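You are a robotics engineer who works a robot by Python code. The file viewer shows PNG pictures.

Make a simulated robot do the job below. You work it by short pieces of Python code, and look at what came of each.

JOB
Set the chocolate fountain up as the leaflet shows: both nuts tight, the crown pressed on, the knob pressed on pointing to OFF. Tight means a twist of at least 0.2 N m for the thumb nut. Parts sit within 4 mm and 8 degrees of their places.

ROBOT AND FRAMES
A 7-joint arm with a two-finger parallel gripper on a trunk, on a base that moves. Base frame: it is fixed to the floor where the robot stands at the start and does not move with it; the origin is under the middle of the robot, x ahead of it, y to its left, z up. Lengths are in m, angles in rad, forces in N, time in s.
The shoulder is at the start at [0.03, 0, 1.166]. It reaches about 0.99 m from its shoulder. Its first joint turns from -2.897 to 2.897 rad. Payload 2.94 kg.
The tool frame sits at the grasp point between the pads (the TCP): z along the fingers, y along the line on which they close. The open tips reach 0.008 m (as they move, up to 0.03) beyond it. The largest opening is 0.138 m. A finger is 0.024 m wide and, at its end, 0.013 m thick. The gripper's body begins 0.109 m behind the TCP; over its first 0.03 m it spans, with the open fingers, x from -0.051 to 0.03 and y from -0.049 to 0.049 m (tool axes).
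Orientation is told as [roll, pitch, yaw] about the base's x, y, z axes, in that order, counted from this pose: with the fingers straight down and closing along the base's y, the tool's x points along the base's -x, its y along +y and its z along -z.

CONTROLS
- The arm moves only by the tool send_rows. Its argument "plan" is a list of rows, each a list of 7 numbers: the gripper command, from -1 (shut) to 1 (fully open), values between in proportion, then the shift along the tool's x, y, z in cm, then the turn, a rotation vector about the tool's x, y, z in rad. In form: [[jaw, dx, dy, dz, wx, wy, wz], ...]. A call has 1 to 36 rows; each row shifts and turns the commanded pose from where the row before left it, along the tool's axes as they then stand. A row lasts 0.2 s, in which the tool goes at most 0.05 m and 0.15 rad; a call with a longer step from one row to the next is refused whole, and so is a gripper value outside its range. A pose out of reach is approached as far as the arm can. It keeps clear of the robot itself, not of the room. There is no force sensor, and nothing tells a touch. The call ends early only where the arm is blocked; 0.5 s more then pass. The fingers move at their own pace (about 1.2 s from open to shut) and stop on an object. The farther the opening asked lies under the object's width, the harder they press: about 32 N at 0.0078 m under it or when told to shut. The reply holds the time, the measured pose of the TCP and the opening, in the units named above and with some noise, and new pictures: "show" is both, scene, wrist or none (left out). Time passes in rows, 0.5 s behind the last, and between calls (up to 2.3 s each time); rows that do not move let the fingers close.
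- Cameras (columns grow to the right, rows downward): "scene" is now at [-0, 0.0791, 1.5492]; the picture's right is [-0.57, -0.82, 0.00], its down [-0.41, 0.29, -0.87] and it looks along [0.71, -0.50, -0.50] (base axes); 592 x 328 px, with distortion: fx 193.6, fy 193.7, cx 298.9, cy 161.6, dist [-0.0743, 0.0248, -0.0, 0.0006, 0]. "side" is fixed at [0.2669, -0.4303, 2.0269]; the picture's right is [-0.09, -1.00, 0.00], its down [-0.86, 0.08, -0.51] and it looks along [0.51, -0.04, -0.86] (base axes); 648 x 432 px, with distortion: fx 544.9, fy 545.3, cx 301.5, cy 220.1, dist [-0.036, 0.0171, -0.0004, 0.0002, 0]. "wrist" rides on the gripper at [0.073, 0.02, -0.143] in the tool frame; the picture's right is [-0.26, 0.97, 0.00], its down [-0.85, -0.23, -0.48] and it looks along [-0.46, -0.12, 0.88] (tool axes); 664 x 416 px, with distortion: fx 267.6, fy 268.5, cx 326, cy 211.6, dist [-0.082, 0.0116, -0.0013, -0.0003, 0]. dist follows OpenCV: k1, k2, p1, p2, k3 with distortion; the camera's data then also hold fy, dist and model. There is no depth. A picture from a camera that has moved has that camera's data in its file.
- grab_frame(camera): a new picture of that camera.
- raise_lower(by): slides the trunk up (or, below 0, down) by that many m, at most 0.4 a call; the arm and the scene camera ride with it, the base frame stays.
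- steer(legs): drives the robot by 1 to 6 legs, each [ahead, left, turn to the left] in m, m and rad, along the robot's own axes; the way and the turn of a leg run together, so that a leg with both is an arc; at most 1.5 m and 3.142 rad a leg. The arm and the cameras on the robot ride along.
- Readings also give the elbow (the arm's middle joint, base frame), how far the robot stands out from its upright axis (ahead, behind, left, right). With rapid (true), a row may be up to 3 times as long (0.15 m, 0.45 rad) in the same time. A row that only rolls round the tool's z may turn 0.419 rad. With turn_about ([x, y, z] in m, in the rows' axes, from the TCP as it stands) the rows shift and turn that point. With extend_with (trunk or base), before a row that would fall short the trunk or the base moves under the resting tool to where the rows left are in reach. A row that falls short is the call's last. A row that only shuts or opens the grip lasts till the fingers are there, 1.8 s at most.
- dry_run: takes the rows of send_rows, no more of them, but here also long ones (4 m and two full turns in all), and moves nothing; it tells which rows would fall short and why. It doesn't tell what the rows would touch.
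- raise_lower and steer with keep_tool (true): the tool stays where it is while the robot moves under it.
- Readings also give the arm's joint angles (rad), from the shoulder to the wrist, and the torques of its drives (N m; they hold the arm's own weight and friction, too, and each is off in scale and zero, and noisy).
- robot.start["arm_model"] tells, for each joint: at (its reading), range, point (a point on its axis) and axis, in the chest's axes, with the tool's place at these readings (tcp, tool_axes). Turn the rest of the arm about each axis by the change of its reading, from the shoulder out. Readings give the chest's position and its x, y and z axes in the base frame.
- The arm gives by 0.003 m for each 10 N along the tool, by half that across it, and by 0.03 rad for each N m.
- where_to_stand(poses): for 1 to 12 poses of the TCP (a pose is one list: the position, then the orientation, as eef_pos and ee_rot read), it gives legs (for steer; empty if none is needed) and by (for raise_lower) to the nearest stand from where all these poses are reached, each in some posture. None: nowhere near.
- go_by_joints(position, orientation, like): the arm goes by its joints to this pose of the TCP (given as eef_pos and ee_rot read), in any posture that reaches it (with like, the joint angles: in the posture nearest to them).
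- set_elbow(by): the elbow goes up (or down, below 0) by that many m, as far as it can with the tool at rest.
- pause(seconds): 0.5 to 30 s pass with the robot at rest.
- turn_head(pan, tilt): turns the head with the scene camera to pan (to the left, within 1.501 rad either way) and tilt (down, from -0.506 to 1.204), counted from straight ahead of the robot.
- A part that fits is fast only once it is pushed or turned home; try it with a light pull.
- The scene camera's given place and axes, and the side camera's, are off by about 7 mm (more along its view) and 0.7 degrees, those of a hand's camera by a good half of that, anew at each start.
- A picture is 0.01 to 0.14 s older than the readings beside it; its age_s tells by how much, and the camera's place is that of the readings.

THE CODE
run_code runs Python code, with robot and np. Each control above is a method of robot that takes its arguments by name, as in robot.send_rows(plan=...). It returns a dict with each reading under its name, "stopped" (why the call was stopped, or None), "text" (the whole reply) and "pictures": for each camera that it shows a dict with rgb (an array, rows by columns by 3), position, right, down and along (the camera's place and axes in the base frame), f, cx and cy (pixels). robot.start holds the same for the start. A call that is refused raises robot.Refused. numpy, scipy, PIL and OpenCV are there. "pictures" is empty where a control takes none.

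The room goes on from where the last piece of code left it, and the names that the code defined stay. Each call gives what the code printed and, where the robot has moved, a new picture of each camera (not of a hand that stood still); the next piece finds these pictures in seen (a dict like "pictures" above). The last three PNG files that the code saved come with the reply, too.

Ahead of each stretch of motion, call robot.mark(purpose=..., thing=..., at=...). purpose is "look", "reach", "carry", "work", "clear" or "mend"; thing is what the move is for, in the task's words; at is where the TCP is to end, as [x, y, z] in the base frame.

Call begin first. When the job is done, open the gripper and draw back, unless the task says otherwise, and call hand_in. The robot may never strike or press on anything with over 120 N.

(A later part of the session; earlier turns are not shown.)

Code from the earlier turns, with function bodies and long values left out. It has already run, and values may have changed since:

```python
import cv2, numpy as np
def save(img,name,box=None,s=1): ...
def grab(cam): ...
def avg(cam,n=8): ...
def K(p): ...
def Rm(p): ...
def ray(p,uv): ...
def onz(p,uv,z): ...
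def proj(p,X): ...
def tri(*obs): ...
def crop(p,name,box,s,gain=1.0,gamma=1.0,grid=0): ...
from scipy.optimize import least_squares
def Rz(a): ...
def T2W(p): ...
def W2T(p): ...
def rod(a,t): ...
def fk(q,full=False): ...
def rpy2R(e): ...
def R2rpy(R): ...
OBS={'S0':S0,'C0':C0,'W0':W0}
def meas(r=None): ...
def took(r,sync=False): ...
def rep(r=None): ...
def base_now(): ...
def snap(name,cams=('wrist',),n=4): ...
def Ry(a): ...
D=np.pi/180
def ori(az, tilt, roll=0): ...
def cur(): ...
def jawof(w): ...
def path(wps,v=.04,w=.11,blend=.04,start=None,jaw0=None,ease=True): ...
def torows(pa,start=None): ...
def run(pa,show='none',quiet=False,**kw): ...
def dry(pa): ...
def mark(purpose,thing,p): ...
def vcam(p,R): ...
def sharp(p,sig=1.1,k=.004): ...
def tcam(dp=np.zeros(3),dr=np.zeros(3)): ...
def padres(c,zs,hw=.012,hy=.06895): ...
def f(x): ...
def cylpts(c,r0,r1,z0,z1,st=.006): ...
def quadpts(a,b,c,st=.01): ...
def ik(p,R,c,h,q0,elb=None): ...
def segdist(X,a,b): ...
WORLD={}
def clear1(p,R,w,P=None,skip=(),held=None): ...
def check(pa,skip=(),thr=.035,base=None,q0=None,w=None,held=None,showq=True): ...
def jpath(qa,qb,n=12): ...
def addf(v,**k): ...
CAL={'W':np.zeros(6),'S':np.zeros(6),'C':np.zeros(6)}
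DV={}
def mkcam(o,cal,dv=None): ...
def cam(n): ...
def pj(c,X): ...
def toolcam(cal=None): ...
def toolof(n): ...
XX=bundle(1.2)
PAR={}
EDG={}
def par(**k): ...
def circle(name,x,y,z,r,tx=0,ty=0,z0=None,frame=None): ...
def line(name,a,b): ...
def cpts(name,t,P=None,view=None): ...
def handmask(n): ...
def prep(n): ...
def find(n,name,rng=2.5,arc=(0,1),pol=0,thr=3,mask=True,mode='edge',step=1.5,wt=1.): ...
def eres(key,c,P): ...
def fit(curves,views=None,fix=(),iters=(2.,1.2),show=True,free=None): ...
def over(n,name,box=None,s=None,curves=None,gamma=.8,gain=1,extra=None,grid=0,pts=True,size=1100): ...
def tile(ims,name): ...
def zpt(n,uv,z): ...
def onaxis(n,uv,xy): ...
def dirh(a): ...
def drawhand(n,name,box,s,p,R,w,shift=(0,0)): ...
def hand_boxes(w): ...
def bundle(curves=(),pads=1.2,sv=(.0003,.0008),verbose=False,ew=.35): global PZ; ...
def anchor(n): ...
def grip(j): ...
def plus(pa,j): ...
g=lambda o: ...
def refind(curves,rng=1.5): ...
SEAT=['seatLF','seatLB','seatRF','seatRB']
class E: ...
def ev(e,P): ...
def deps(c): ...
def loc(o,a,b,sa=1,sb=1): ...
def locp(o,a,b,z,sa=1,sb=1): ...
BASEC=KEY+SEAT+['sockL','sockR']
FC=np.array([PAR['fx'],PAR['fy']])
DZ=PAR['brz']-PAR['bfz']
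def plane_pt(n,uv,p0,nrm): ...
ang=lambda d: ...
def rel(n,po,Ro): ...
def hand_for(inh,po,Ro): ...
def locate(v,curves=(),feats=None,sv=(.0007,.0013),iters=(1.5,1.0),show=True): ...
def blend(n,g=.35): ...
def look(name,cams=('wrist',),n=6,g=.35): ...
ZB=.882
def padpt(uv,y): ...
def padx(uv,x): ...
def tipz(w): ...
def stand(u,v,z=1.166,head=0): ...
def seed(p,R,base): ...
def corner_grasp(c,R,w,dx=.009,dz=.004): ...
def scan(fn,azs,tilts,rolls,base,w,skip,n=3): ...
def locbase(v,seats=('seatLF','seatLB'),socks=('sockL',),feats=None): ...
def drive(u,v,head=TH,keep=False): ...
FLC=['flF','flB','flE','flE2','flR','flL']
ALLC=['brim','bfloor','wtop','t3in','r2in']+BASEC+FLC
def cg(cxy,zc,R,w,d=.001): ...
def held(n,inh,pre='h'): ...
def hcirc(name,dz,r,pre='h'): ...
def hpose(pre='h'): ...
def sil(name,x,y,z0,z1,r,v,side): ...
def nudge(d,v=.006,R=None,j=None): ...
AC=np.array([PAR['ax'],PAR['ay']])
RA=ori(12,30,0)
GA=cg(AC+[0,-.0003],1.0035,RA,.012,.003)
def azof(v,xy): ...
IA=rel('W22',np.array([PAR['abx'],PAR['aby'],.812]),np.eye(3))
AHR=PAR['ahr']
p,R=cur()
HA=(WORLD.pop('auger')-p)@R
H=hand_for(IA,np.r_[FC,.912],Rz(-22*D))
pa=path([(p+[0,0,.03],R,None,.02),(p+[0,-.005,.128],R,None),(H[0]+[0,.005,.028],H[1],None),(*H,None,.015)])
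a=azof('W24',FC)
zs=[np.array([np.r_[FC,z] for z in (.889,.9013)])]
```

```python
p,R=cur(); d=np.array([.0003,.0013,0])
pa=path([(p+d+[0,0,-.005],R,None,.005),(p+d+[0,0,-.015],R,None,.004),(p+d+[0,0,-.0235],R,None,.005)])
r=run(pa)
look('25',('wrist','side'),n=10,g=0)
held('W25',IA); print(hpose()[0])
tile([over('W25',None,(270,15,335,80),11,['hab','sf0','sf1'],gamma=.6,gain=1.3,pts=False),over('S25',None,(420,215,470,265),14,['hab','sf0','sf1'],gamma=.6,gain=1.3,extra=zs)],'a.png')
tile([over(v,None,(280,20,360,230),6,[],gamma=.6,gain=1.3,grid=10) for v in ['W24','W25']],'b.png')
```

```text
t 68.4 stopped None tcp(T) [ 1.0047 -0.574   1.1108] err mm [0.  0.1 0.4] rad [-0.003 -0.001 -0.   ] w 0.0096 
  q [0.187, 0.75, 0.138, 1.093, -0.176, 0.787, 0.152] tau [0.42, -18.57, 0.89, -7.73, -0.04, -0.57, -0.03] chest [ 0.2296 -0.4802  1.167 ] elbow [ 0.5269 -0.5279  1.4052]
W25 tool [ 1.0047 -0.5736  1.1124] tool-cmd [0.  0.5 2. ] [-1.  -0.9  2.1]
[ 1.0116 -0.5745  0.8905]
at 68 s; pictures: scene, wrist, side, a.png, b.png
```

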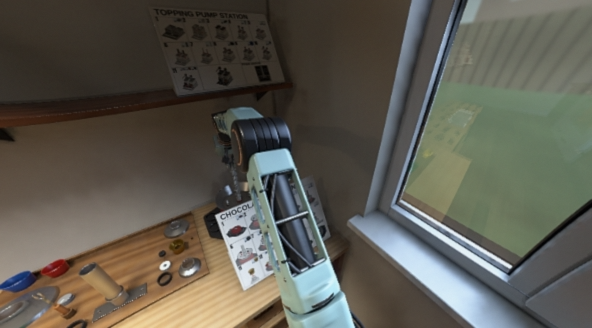

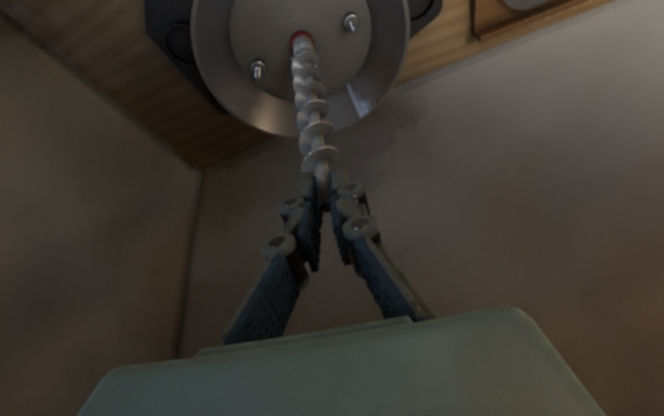

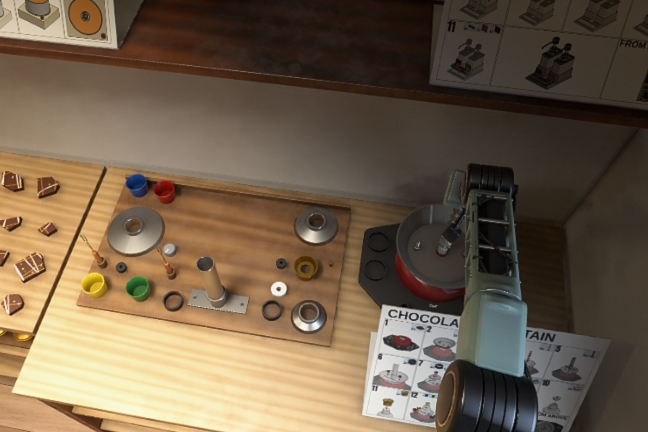

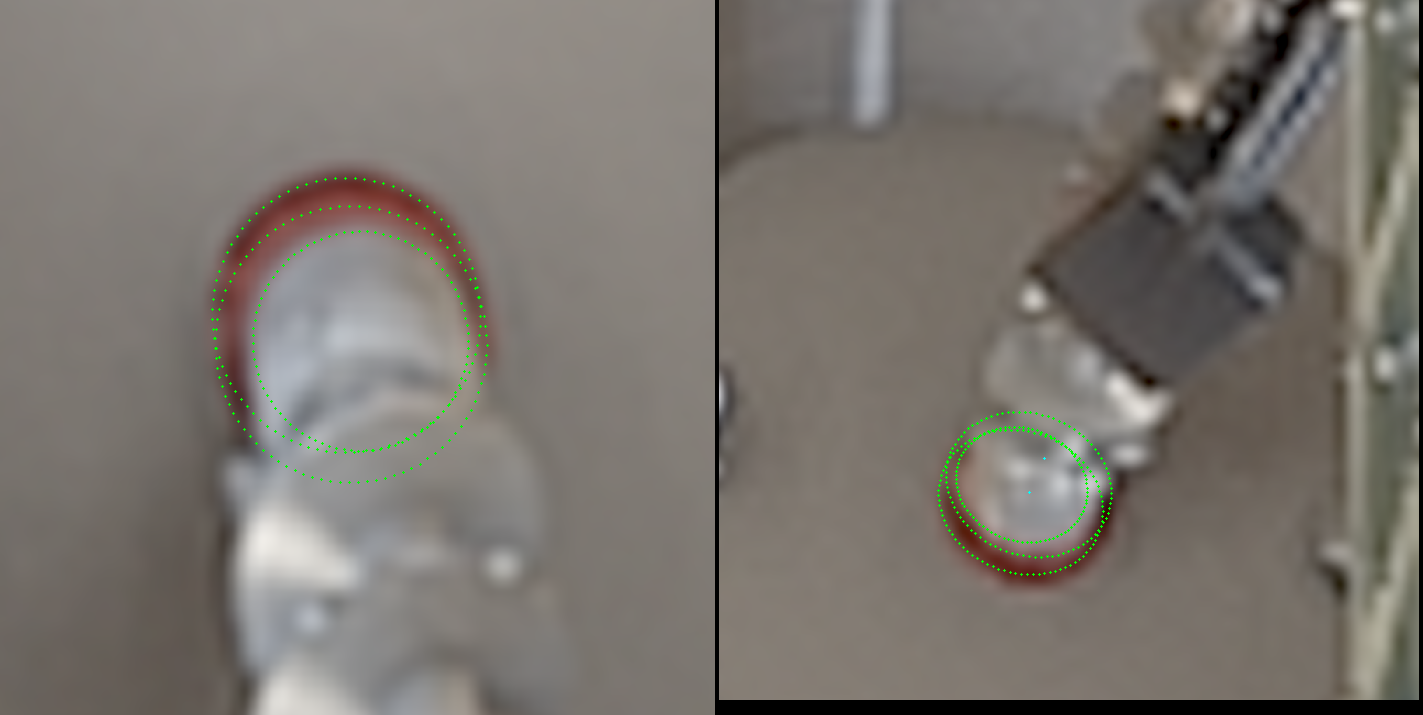

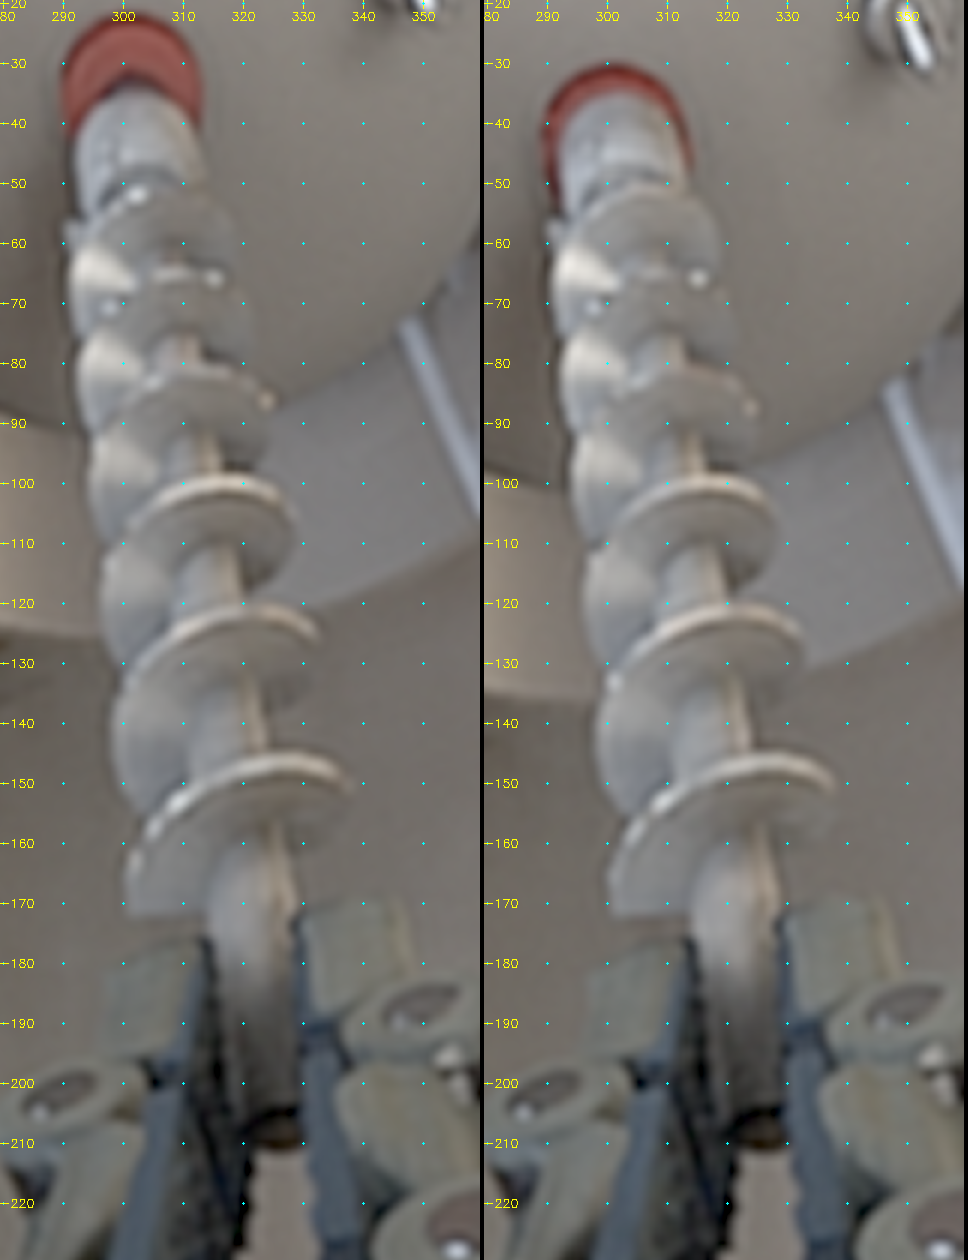

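```python
# scene camera mount from known points
SF={'C0':dict(seal=(238.3,182.3),white=(288.7,184.3),lTL=(333.5,150),lBL=(343,204),auger=(301,144.7),trayFR=(317.5,193),foot=(327.5,184.5),spin=(331,155.5),tabFL=(188.5,266.5))}
def f(x): return np.r_[np.concatenate([pj(mkcam(OBS['C0'],x),XX[k])-uv for k,uv in SF['C0'].items()])/.5,x/np.repeat([.008,.012],3)]
s=least_squares(f,np.zeros(6)); CAL['C']=s.x; print(s.x*1e3,s.fun.round(1))
for a,b in [((225,80.5),(118.5,48.5)),((320.5,75),(429,85))]: print(tri((cam('C0'),a),(cam('S0'),b)))
par(shx=.97,shy=0.,sha=(-.013,.003),shz=1.40,shz0=1.38)
line('shT',(*loc('sh',0,.25),'shz'),(*loc('sh',0,-.75),'shz')); line('shB',(*loc('sh',0,.25),'shz0'),(*loc('sh',0,-.75),'shz0'))
snap('25',('scene',),n=8)
par(shx=.985,shz=1.408,shz0=1.385)
over('S0','a.png',(0,20,648,150),2.5,['shT','shB'],gamma=.6); over('C25','b.png',(0,60,320,150),5,['shT','shB'],gamma=.55);  over('C0','c.png',(100,50,420,110),5,['shT','shB'],gamma=.55)
```

```text
[ -8.6257   5.8524  -8.2956 -10.2848  10.5764  13.296 ] [-0.3  1.2  0.3  0.6  0.   1.   0.4  0.4 -0.6  1.6  0.2 -1.6 -1.6  1.5  2.4 -3.6 -0.6 -0.8 -1.1  0.7 -1.  -0.9  0.9  1.1]
(array([1.0018, 0.0532, 1.4261]), [array([0.4, 0.3]), array([-1.2, -0.9])])
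(array([ 0.9903, -0.4459,  1.4265]), [array([0.2, 0.1]), array([-0.5, -0.5])])
at 68 s; pictures: a.png, b.png, c.png
```

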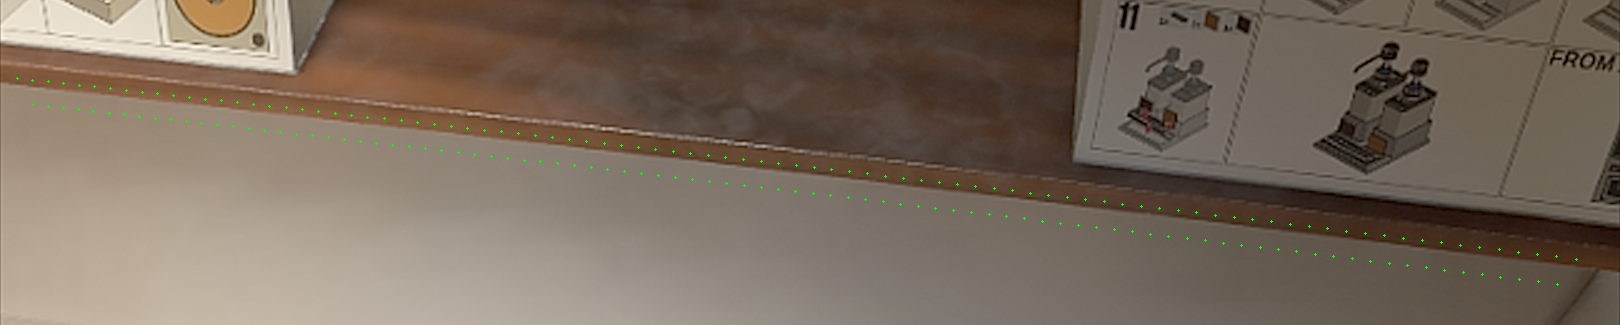

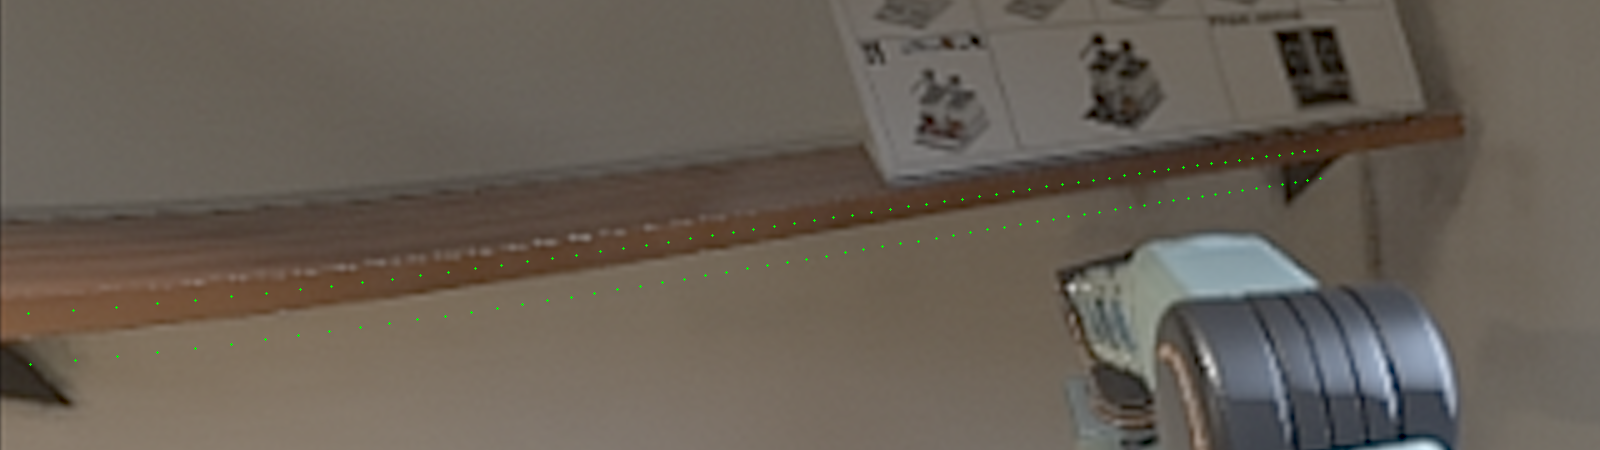

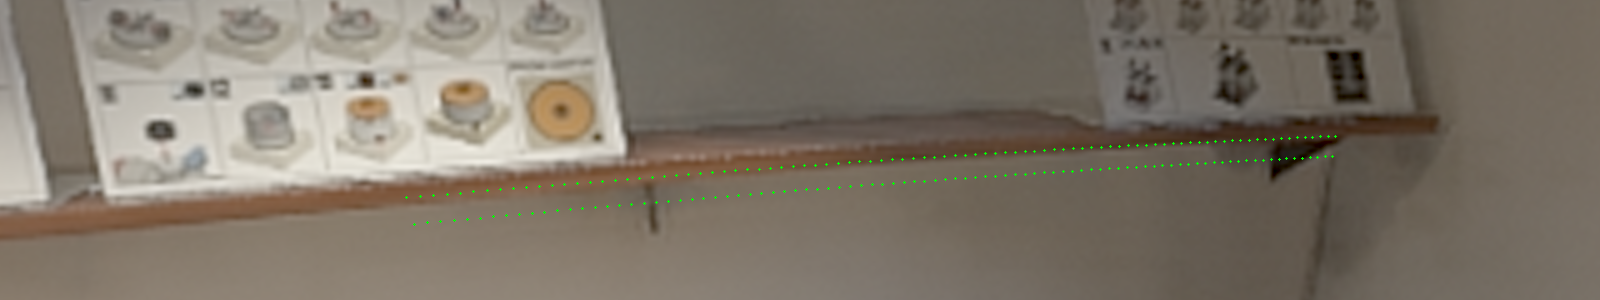

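```python
WORLD['shelf']=np.vstack([quadpts((.982,.4,z),(1.19,.4,z),(.968,-.9,z),.012) for z in (1.40,1.425)])
def occl(v,X,grow=3):
    prep(v); m=np.zeros_like(OBS[v]['hm']); U=pj(cam(v),X); L=(X-cam(v)['position'])@cam(v)['R']; ok=(L[:,2]>.02)&(np.hypot(L[:,0],L[:,1])<2.2*L[:,2])
    cv2.fillConvexPoly(m,cv2.convexHull(U[ok].astype(np.int32)),1); return cv2.dilate(m,np.ones((2*grow+1,)*2,np.uint8))
def findm(v,name,masks,*a,**k):
    """find, but drop the points that other things hide"""
    find(v,name,*a,**k); e=EDG[(v,name)]; d=e['d']
    if len(d):
        m=sum(masks); keep=np.array([m[int(np.clip(y,0,m.shape[0]-1)),int(np.clip(x,0,m.shape[1]-1))]==0 for x,y in d[:,1:3]]); e['d']=d[keep]
    e['masks']=masks
    if len(e['d'])<6: del EDG[(v,name)]
_find=find
def find(n,name,*a,**k):
    old=EDG.get((n,name),{}).get('masks'); _find(n,name,*a,**k)
    if old is not None:
        e=EDG[(n,name)]; d=e['d']; e['masks']=old
        if len(d): m=sum(old); e['d']=d[np.array([m[int(np.clip(y,0,m.shape[0]-1)),int(np.clip(x,0,m.shape[1]-1))]==0 for x,y in d[:,1:3]])]
def locbase(v,sv=(.001,.0015),extra=(),show=True):
    ms=[occl(v,np.vstack([WORLD['bowl'],cylpts(FC,.098,.098,.812,.85)])),*[occl(v,x) for x in extra]]
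    for k in SEAT: findm(v,k,ms,2,pol=1,thr=.12,mode='ridge',wt=.7)
    for k in ['sockL','sockR']: findm(v,k,ms,2,pol=1,thr=.6)
    locate(v,BASEC,sv=sv,show=show)
par(bx2=1.0108,by2=-.5752,bz2=.8825)
BV=['W12','W18','W19','W20','W21','W22','W24','W25']
for v in BV: locbase(v)
for v in BV+['S12']:
    EDG.pop((v,'Brim'),None); EDG.pop((v,'Bfloor'),None)
    ms=[occl(v,cylpts(FC,.017,.017,.89,1.13))] if v in('W24','W25') else [np.zeros_like(OBS[v]['hm'])]
    findm(v,'Brim',ms,3,thr=.8); findm(v,'Bfloor',ms,3,thr=.4,**({'arc':(azof(v,FC)+.25,azof(v,FC)+.75)} if v in('W21','W22') else {}))
    fit(['Brim','Bfloor'],views=[v],free=['bx2','by2','bz2']); par(bx2=1.0108,by2=-.5752,bz2=.8825)
```

```text
W12 dv [-0.2  0.  -0.4  0.2  0.2 -0.4] seatLF:85,0.10 seatLB:78,0.11 sockL:21,0.21 sockR:9,0.27
W18 dv [-0.1 -0.2  0.6 -0.2 -0.2 -0.4] seatLB:48,0.12 seatRF:38,0.15
W19 dv [-0.8 -0.2 -0.3 -0.   0.3 -0.6] seatLB:60,0.24 sockR:33,0.25
W20 dv [-0.6 -0.   0.7 -0.6  0.4  0.5] seatLF:20,0.66 seatLB:50,0.40 sockR:53,0.27
W21 dv [ 0.3  0.2  0.1  0.1 -0.2  0. ] seatLF:87,0.19 seatLB:68,0.18
W22 dv [ 0.4  0.3  0.2  0.1 -0.4  0.2] seatLF:101,0.15 seatLB:76,0.15
W24 dv [-0.5 -0.5 -0.4 -0.5  0.6 -0.1] seatLB:16,0.24 seatRF:47,0.13 seatRB:11,0.15
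W25 dv [-0.4 -0.8  0.1 -0.6  0.2 -0.9] seatLB:21,0.23 seatRF:46,0.13
bx2 1010.9(0.2)  by2 -576.5(0.3)  bz2 879.8(0.5)
    W12/Brim:77,0.42 W12/Bfloor:80,0.44
bx2 1010.5(0.1)  by2 -575.3(0.1)  bz2 882.6(0.2)
    W18/Brim:85,0.64 W18/Bfloor:108,0.17
bx2 1010.6(0.0)  by2 -574.8(0.0)  bz2 883.5(0.1)
    W19/Brim:80,0.18 W19/Bfloor:93,0.53
bx2 1010.6(0.0)  by2 -574.6(0.0)  bz2 883.3(0.1)
    W20/Brim:88,0.22 W20/Bfloor:86,0.49
bx2 1012.7(0.2)  by2 -577.2(0.2)  bz2 880.4(0.2)
    W21/Brim:84,0.27 W21/Bfloor:114,0.25
bx2 1012.7(0.3)  by2 -577.2(0.2)  bz2 880.7(0.3)
    W22/Brim:73,0.29 W22/Bfloor:92,0.21
bx2 1009.4(0.3)  by2 -574.7(0.1)  bz2 885.3(0.3)
    W24/Brim:47,0.23 W24/Bfloor:60,0.43
bx2 1009.8(0.2)  by2 -574.9(0.1)  bz2 884.0(0.3)
    W25/Brim:49,0.32 W25/Bfloor:64,0.35
bx2 1012.0(0.8)  by2 -576.5(0.3)  bz2 877.8(1.5)
    S12/Brim:118,0.45 S12/Bfloor:120,0.28
at 68 s; pictures: none, as the robot has not moved
```

```python
par(Bdz=(DZ,.002),Brr=(.1118,.002),Bfr=(.0795,.002)); circle('Brim','bx2','by2',['bz2','Bdz'],'Brr')
refind(['Brim','Bfloor'],2); fit(['Brim','Bfloor'])
par(stx=(PAR['bx2'],.002),sty=(PAR['by2'],.002),sta=(PAR['fa'],.02),stb=(.058,.001),str_=(.003,.0005),por=(.008,.001),poz=(.891,.002))
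STUD=[]
for nm,sg in (('L',1),('R',-1)):
    x,y=loc('st',0,'stb',1,sg); circle('post0'+nm,x,y,'bz2','por'); circle('post1'+nm,x,y,'poz','por'); circle('stop'+nm,x,y,'stz','str_')
par(stz=(.9145,.002))
tile([over(v,None,None,None,['post0'+nm,'post1'+nm,'stop'+nm],gamma=.6,gain=1.3,size=400) for v in ['W19','W20'] for nm in 'LR'],'a.png')
tile([over(v,None,None,None,['post0'+nm,'post1'+nm,'stop'+nm],gamma=.6,gain=1.3,size=400) for v in ['W22','W12'] for nm in 'LR'],'b.png')
tile([over(v,None,None,None,['post0'+nm,'post1'+nm,'stop'+nm],gamma=.6,gain=1.3,size=400) for v in ['W18','W25'] for nm in 'LR'],'c.png')
```

```text
Bdz 37.0(0.1)  Bfr 79.4(0.0)  Brr 111.7(0.1)  bx2 1010.4(0.1)  by2 -574.9(0.0)  bz2 882.6(0.1)
    W12/Brim:75,0.33 W12/Bfloor:79,0.59 W18/Brim:75,0.59 W18/Bfloor:108,0.26 W19/Brim:80,0.32 W19/Bfloor:91,0.30 W20/Brim:86,0.57 W20/Bfloor:88,0.32 W21/Brim:91,0.50 W21/Bfloor:111,0.28 W22/Brim:71,0.44 W22/Bfloor:89,0.24 W24/Brim:36,0.60 W24/Bfloor:60,0.30 W25/Brim:48,0.55 W25/Bfloor:63,0.13 S12/Brim:116,0.49 S12/Bfloor:120,0.30
at 68 s; pictures: a.png, b.png, c.png
```

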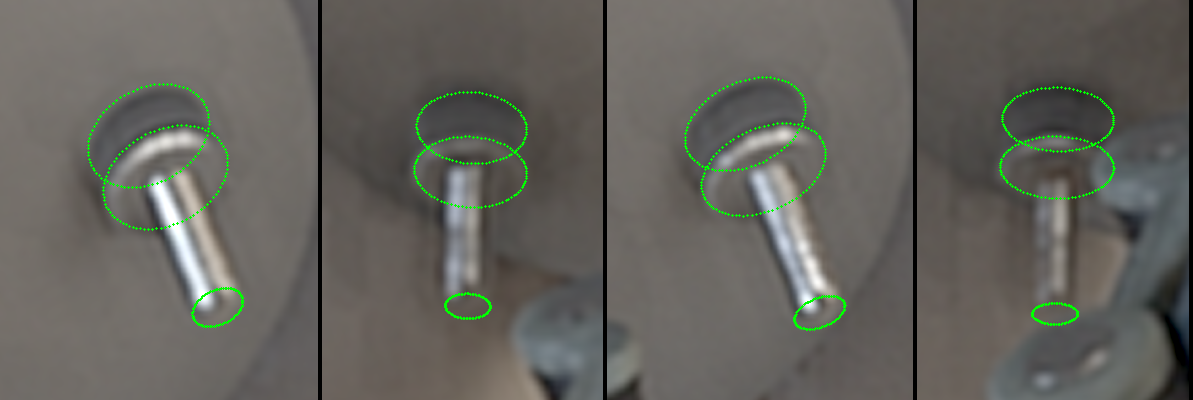

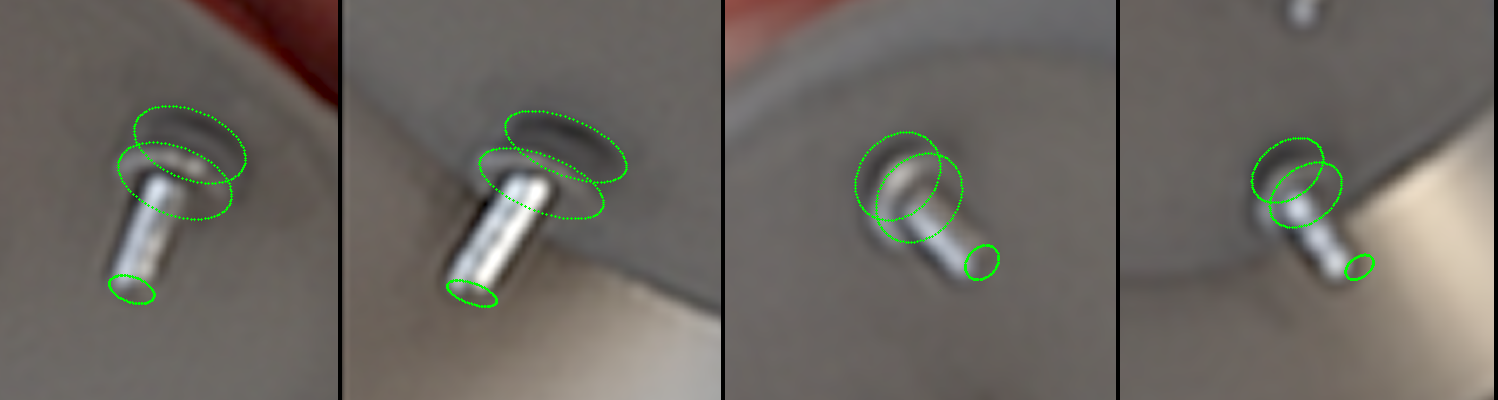

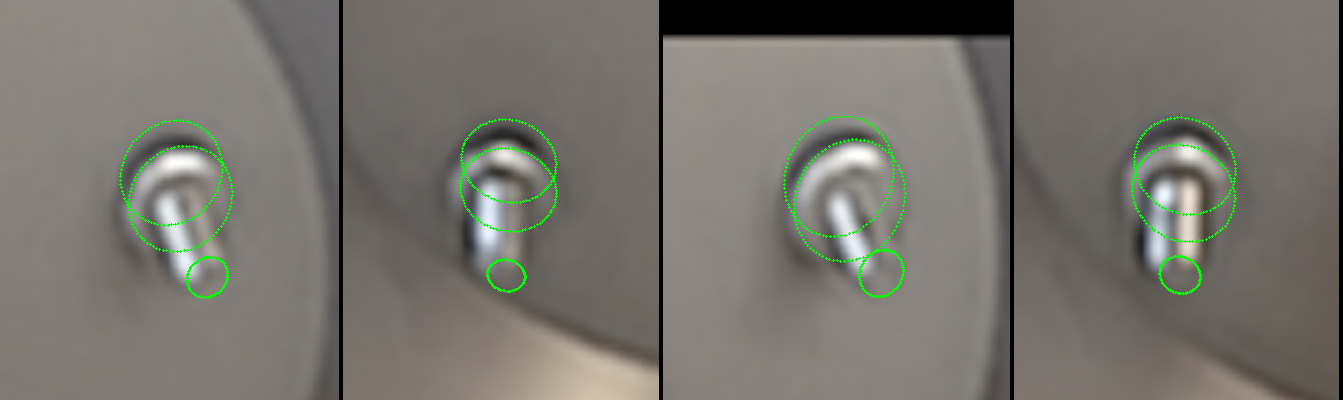

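```python
WORLD['auger']=np.vstack([cylpts(FC,.016,.016,.889,1.075),cylpts(FC,.005,.005,1.075,1.11)])
UC=np.array([PAR['ux'],PAR['uy']])
def mg(c,R,w): return np.array(c)-R@[0,0,tipz(w)-.0155]
b=base_now()
for t,zg in [(45,.93),(48,.935),(52,.94),(45,.915)]:
    R=ori(0,t,0); print('tilt',t,zg)
    for nm,c_,sk in [('pick',np.r_[UC,zg],('tube',)),('high',np.r_[FC,zg-.812+1.122],('tube','auger')),('down',np.r_[FC,zg-.812+.8915],('tube','auger'))]:
        p=mg(c_,R,.038); q,e,P=seed(p,R,b); cl=clear1(p,R,.06,P,sk); ks=sorted(cl,key=lambda x:cl[x][0])[:3]
        print('  ',nm,'%.4f r%.3f '%(e,np.linalg.norm(P[5]-P[1]))+' '.join('%d:%s/%s'%(cl[k][0]*1e3,k,cl[k][1]) for k in ks),q.round(1))
    cc=vcam(mg(np.r_[UC,zg],R,.038),R); print('   flange px',proj(cc,T2W([np.r_[UC+[0,s*.058],.816] for s in (1,-1)]+[np.r_[UC,.78]])).round().tolist())
```

```text
tilt 45 0.93
   pick 0.0000 r0.558 87:forkR/tip 92:ring1/tip 100:tray/tip [-1.4  1.1 -0.8  1.5  0.1  0.3  0.9]
   high 0.0000 r0.622 32:shelf/body 170:back/tip 271:right/wrist [ 0.3  0.5  0.2  1.2  0.1  0.6 -0.2]
   down 0.0000 r0.559 38:leaflet/cam 76:studs/tip 99:bowl/tip [ 0.3  0.7  0.2  1.5  0.   0.1 -0.2]
   flange px [[372.0, 44.0], [233.0, 87.0], [294.0, 34.0]]
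tilt 48 0.935
   pick 0.0000 r0.552 87:forkR/tip 96:ring1/tip 105:tray/tip [-1.4  1.1 -0.9  1.6  0.2  0.2  1. ]
   high 0.0000 r0.610 36:shelf/body 169:back/tip 272:right/wrist [ 0.3  0.5  0.2  1.3  0.1  0.6 -0.2]
   down 0.0002 r0.548 34:leaflet/cam 81:studs/tip 103:bowl/tip [ 0.4  0.7  0.3  1.6 -0.   0.  -0.2]
   flange px [[370.0, 33.0], [229.0, 77.0], [290.0, 22.0]]
tilt 52 0.94
   pick 0.0001 r0.544 87:forkR/tip 101:ring1/tip 110:tray/tip [-1.5  1.2 -1.   1.6  0.2  0.2  1. ]
   high 0.0000 r0.594 41:shelf/body 170:back/tip 271:right/wrist [ 0.3  0.5  0.2  1.4  0.1  0.4 -0.2]
   down 0.0000 r0.535 31:leaflet/cam 86:studs/tip 107:bowl/tip [ 0.4  0.7  0.3  1.6 -0.  -0.1 -0.2]
   flange px [[368.0, 19.0], [223.0, 65.0], [285.0, 6.0]]
tilt 45 0.915
   pick 0.0000 r0.559 79:ring1/tip 85:tray/tip 87:forkR/tip [-1.4  1.1 -0.8  1.5  0.1  0.2  0.9]
   high 0.0000 r0.615 43:shelf/body 170:back/tip 272:right/wrist [ 0.3  0.5  0.2  1.3  0.1  0.6 -0.2]
   down 0.0000 r0.558 38:leaflet/cam 61:studs/tip 88:sealF/tip [ 0.3  0.8  0.2  1.5 -0.   0.1 -0.2]
   flange px [[377.0, 59.0], [235.0, 101.0], [297.0, 47.0]]
at 68 s; pictures: none, as the robot has not moved
```

```python
blend('W25',.3)
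p,R=cur(); j=jawof(.034)
pa0=[(p+[0,0,.0005],R,j),(p+[0,0,.0005],R,j),(p+[0,0,.0005],R,j)]
B=(np.array([.93,-.53,1.14]),ori(-12,30,0),jawof(.045))
pa=path([(p+[-.035,.006,.018],R,j,.02),B],start=(p+[0,0,.0005],R),jaw0=j); check(pa,thr=.04)
mark('clear','auger',B[0])
r=run(pa0+pa)
look('26',('wrist','side'),n=10)
locbase('W26',extra=[WORLD['auger']])
par(a2x=FC[0],a2y=FC[1]); circle('a2top','a2x','a2y',1.109,.005)
zs=[np.array([np.r_[FC,z] for z in np.arange(.889,1.11,.01)])]
tile([over('W26',None,None,None,['a2top','Bfloor'],gamma=.6,gain=1.3,extra=zs,size=900),over('S26',None,None,None,['a2top','Bfloor'],gamma=.6,gain=1.3,extra=zs,size=900)],'a.png')
```

```text
rows 6 ik err 0.0001 reach 0.638 q [ 0.11  0.49  0.1   1.45 -0.21  0.7   0.3 ] {'auger': (7, 'tip', 0)}
t 71.1 stopped None tcp(T) [ 0.9311 -0.5308  1.1405] err mm [ 1.1 -0.8  0.5] rad [-0.003 -0.001  0.001] w 0.0444 
  q [0.103, 0.489, 0.094, 1.445, -0.206, 0.702, 0.298] tau [0.98, -16.93, 1.09, -9.21, -0.06, -0.78, -0.13] chest [ 0.23   -0.4804  1.1669] elbow [ 0.4577 -0.5004  1.4689]
W26 tool [ 0.9301 -0.5305  1.141 ] tool-cmd [ 0.1 -0.5  1. ] [-1.2  1.1  0.9]
W26 dv [-0.   0.  -0.2  0.1 -0.3 -1.6] seatLF:39,0.08 seatLB:60,0.14 seatRF:39,0.14 sockR:24,0.15
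at 71 s; pictures: scene, wrist, side, a.png
```

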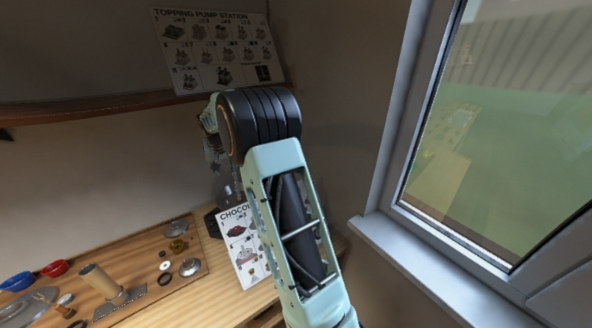

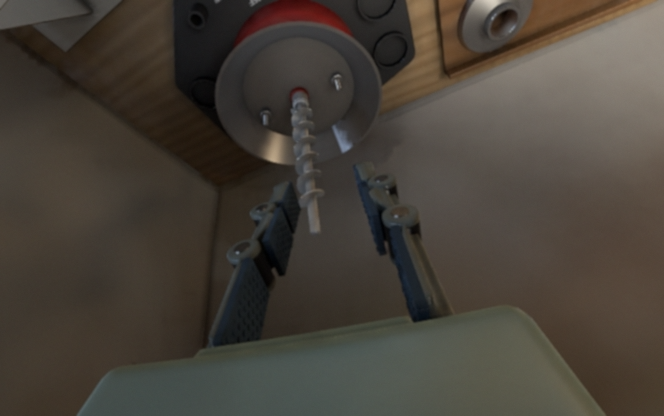

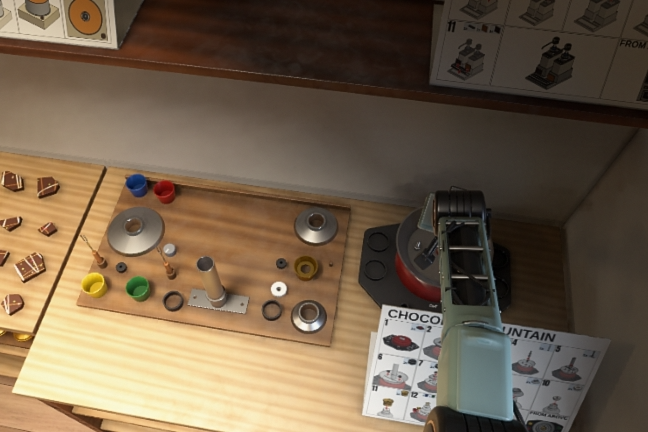

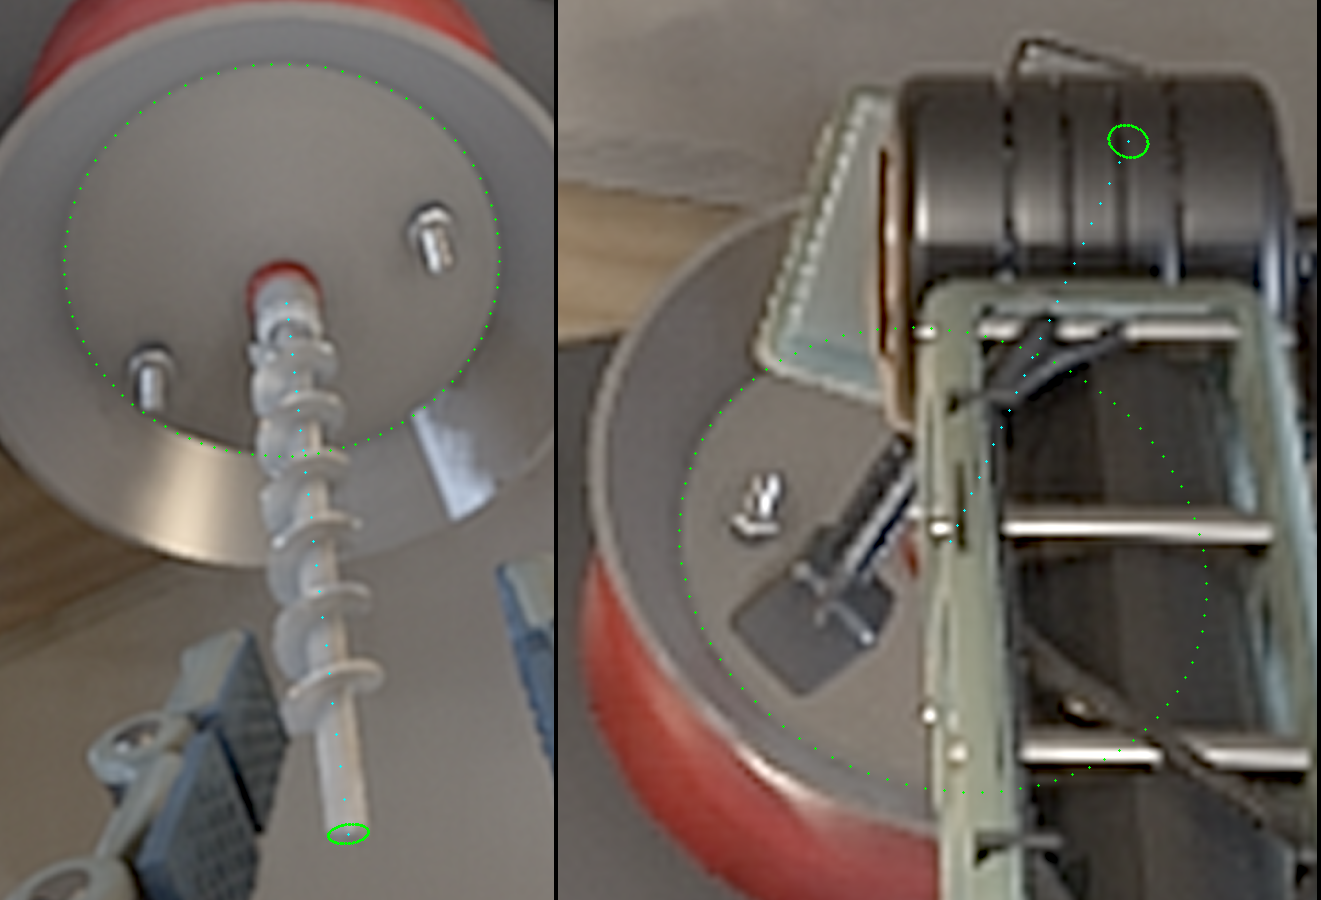

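```python
RU=ori(0,45,0); GU=mg(np.r_[UC,.92],RU,.04); preU=GU-.06*RU[:,2]+[-.008,0,0]
pa=path([((.85,-.33,1.14),ori(-5,35,0),jawof(.055)),((.755,-.13,1.03),ori(0,43,0),jawof(.062)),(preU,RU,jawof(.062))]); check(pa,thr=.05); print(dry(pa))
mark('reach','tube',GU)
r=run(pa)
look('27',('wrist','side'),n=10)
over('W27','a.png',(130,0,560,330),3.5,FLC+['wtop','r2in','t3in'],gamma=.8,grid=10)
over('S27','b.png',(400,170,500,290),9,['a2top','Bfloor','post1L','post1R','stopL','stopR'],gamma=.6,gain=1.3,extra=zs)
```

```text
rows 16 ik err 0.0002 reach 0.571 q [-1.08  0.76 -0.23  1.68 -1.17  0.5   1.95] {'tube': (21, 'tip', 13)}
every row is in reach
t 74.7 stopped None tcp(T) [ 0.7738 -0.064   0.9722] err mm [ 0.5  1.6 -0.3] rad [ 0.     0.002 -0.005] w 0.062 
  q [-1.063, 0.763, -0.202, 1.672, -1.175, 0.517, 1.951] tau [-0.04, -19.32, -1.96, -6.8, -0.64, 0.41, -0.03] chest [ 0.23   -0.4801  1.1674] elbow [ 0.3994 -0.2466  1.4049]
W27 tool [ 0.771  -0.0633  0.9725] tool-cmd [-2.4  2.4 -0. ] [ 0.1  5.1 -5.4]
at 75 s; pictures: scene, wrist, side, a.png, b.png
```

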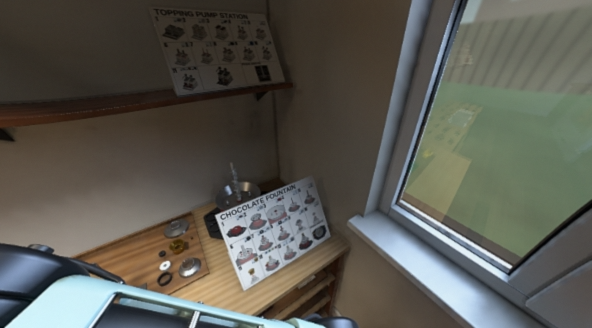

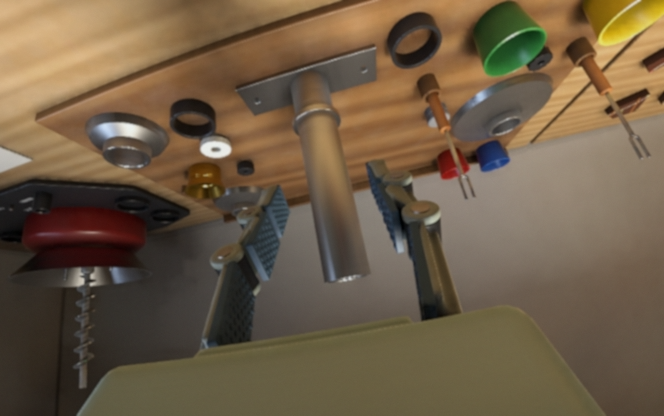

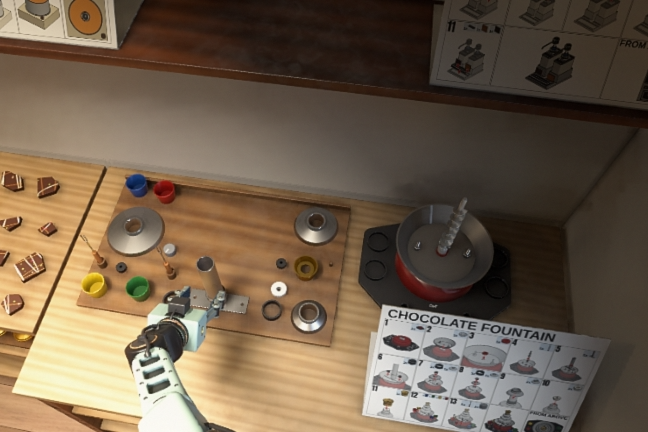

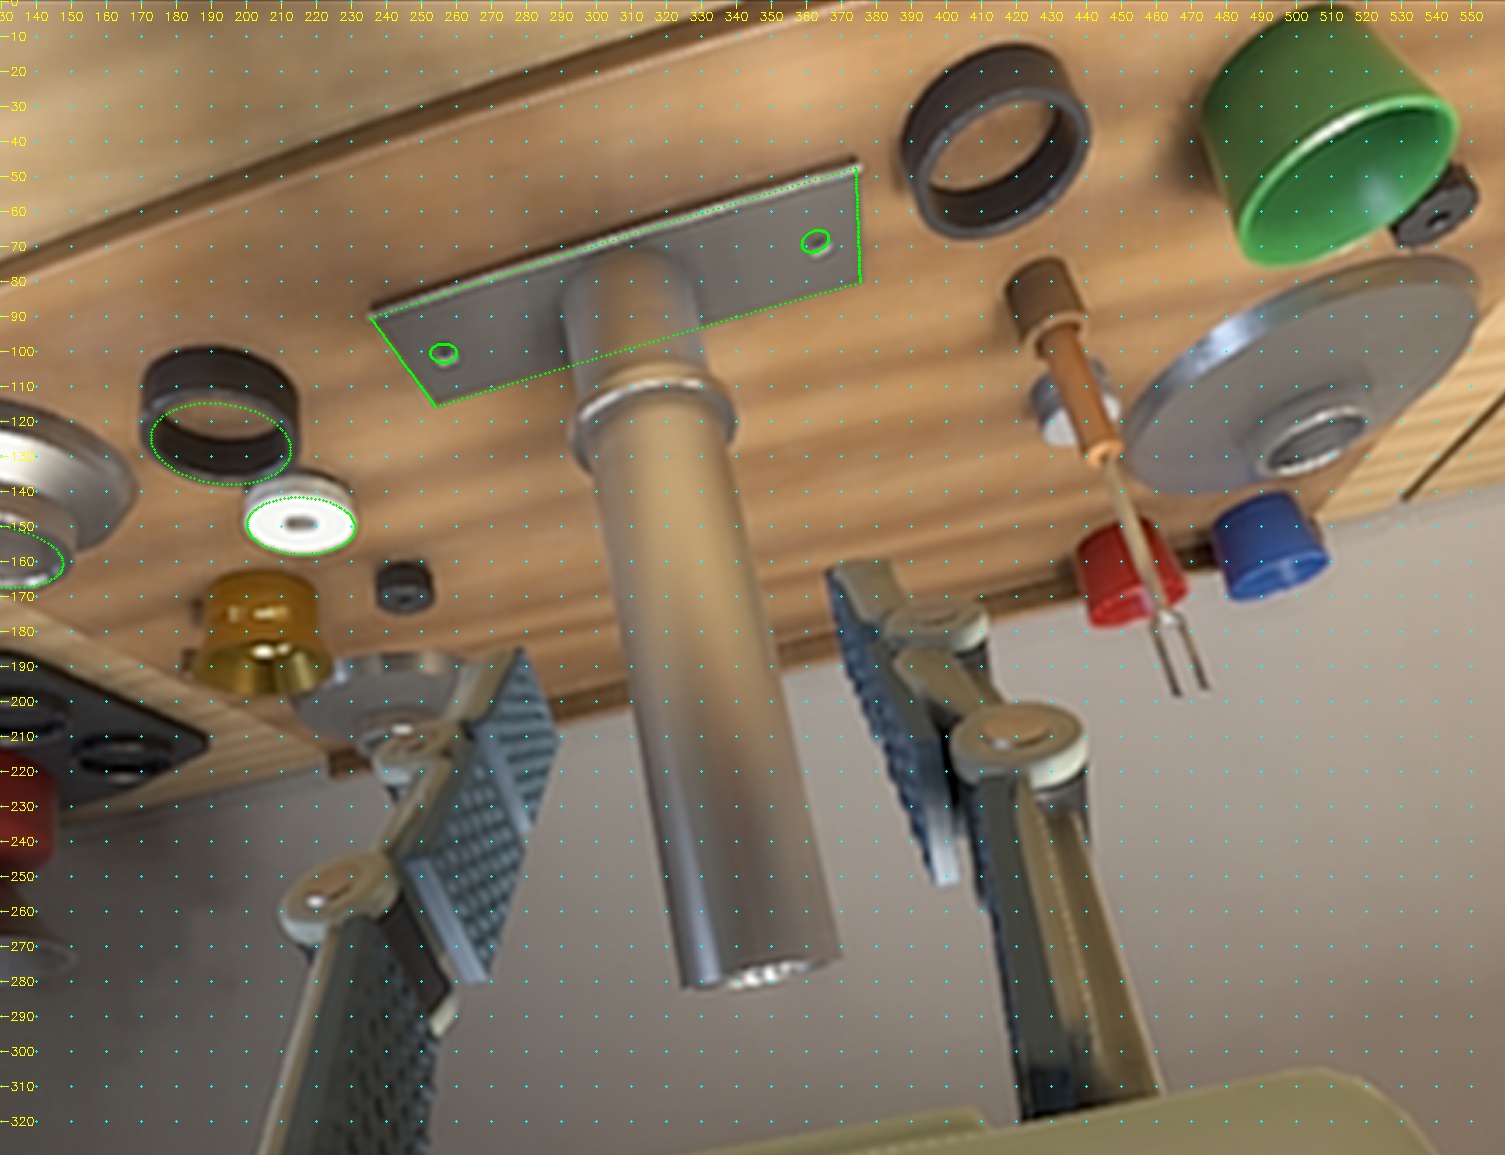

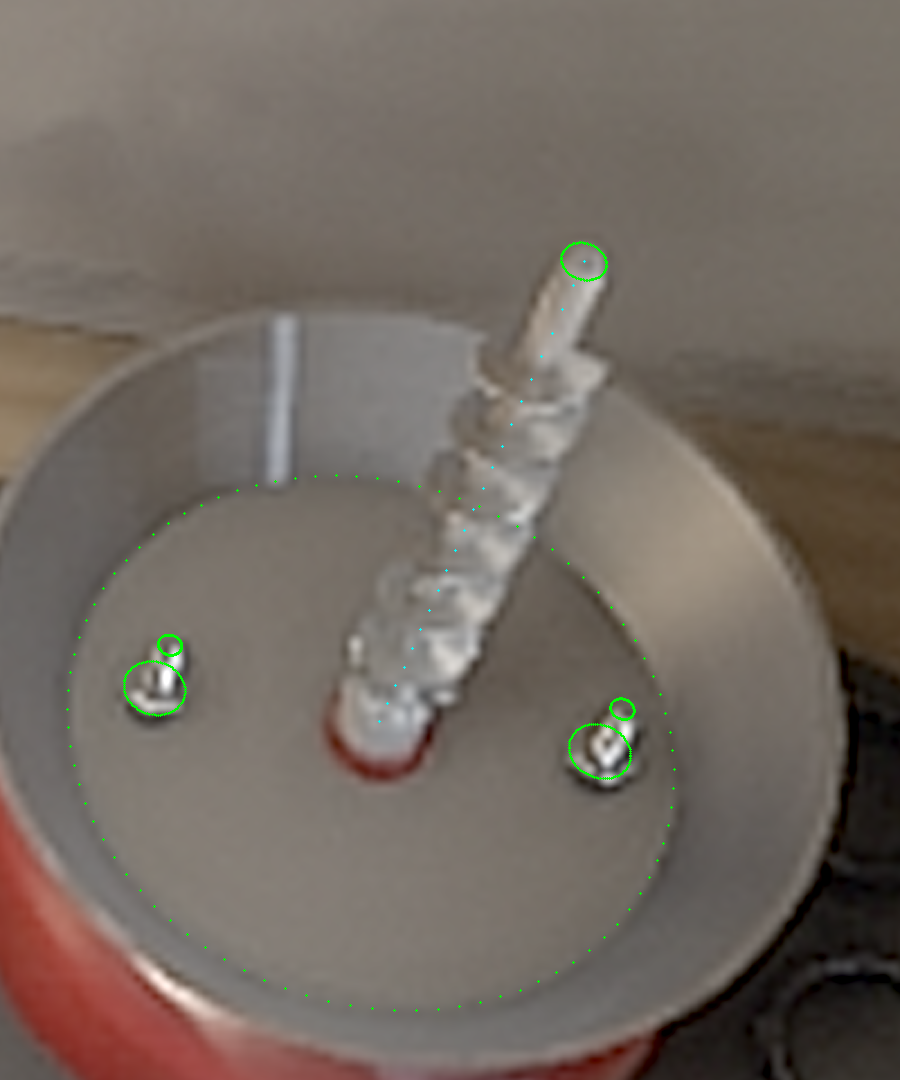

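```python
find('W27','wtop',2,pol=-1,thr=8); find('W27','flB',2,arc=((.03,.3),(.68,.97)),thr=2); find('W27','flE',2,arc=(.1,.9),thr=2); find('W27','flE2',2,arc=(.1,.9),thr=2); find('W27','flF',1.5,arc=(.03,.97),thr=.5,mode='ridge',pol=1,wt=.5)
locate('W27',ALLC)
par(ur=(.019,.002),utz=(1.0155,.004),uir=(.0175,.002),ucr=(.0225,.002),ucz=(.866,.004))
US=[]
for v,z0,z1 in [('W27',.89,1.0),('W14',.89,1.0)]:
    for sd in (1,-1):
        k='u%s%d'%(v,sd); sil(k,'ux','uy',z0,z1,'ur',v,sd); find(v,k,2.5,thr=1.5,mask=False); US.append(k)
circle('utop','ux','uy','utz','ur'); circle('utin','ux','uy','utz','uir'); circle('ucol','ux','uy','ucz','ucr')
find('W13','utop',3,pol=-1,thr=8); find('W13','utin',3,pol=1,thr=8); find('W14','utop',2,thr=4); find('S0','utin',1.5,pol=1,thr=3)
fit(US+['utop','utin'],free=['ur','utz','uir'])
tile([over('W13',None,(0,0,130,90),5,['utop','utin']),over('W27',None,(280,60,380,290),4,US[:2]+['utop','ucol'])],'a.png')
blend('W27',.4)
GU=mg(np.r_[UC,.92],RU,.04)
pa=path([(GU,RU,jawof(.054),.02)]); check(pa,thr=.03)
r=run(pa); look('28',n=6,g=0)
```

```text
W27 dv [ 0.8 -0.6 -0.7 -2.1 -0.3  1.3] wtop:50,0.30 flF:91,0.08 flB:46,0.11 flE:16,0.23 flE2:17,0.26
ur 18.9(0.0)  utz 1016.2(0.1)  uir 17.1(0.0)
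    W27/uW271:78,0.28 W27/uW27-1:79,0.10 W14/uW141:60,0.78 W14/uW14-1:52,1.20 W13/utop:73,0.37 W13/utin:74,0.48 W14/utop:55,0.37 S0/utin:32,0.42
rows 6 ik err 0.0002 reach 0.558 q [-0.99  0.91 -0.22  1.54 -1.2   0.45  1.94] {'tube': (7, 'tip', 3)}
t 76.3 stopped None tcp(T) [ 0.8245 -0.0656  0.9283] err mm [ 0.7  0.1 -1.8] rad [0.004 0.002 0.004] w 0.0538 
  q [-0.991, 0.909, -0.223, 1.536, -1.192, 0.44, 1.939] tau [0.05, -20.7, -2.28, -6.64, -0.58, 0.41, -0.04] chest [ 0.2301 -0.4803  1.1674] elbow [ 0.4343 -0.2311  1.3596]
W28 tool [ 0.8245 -0.0652  0.9305] tool-cmd [0.7 0.4 0.4] [3.7 1.5 2. ]
at 76 s; pictures: scene, wrist, side, a.png
```

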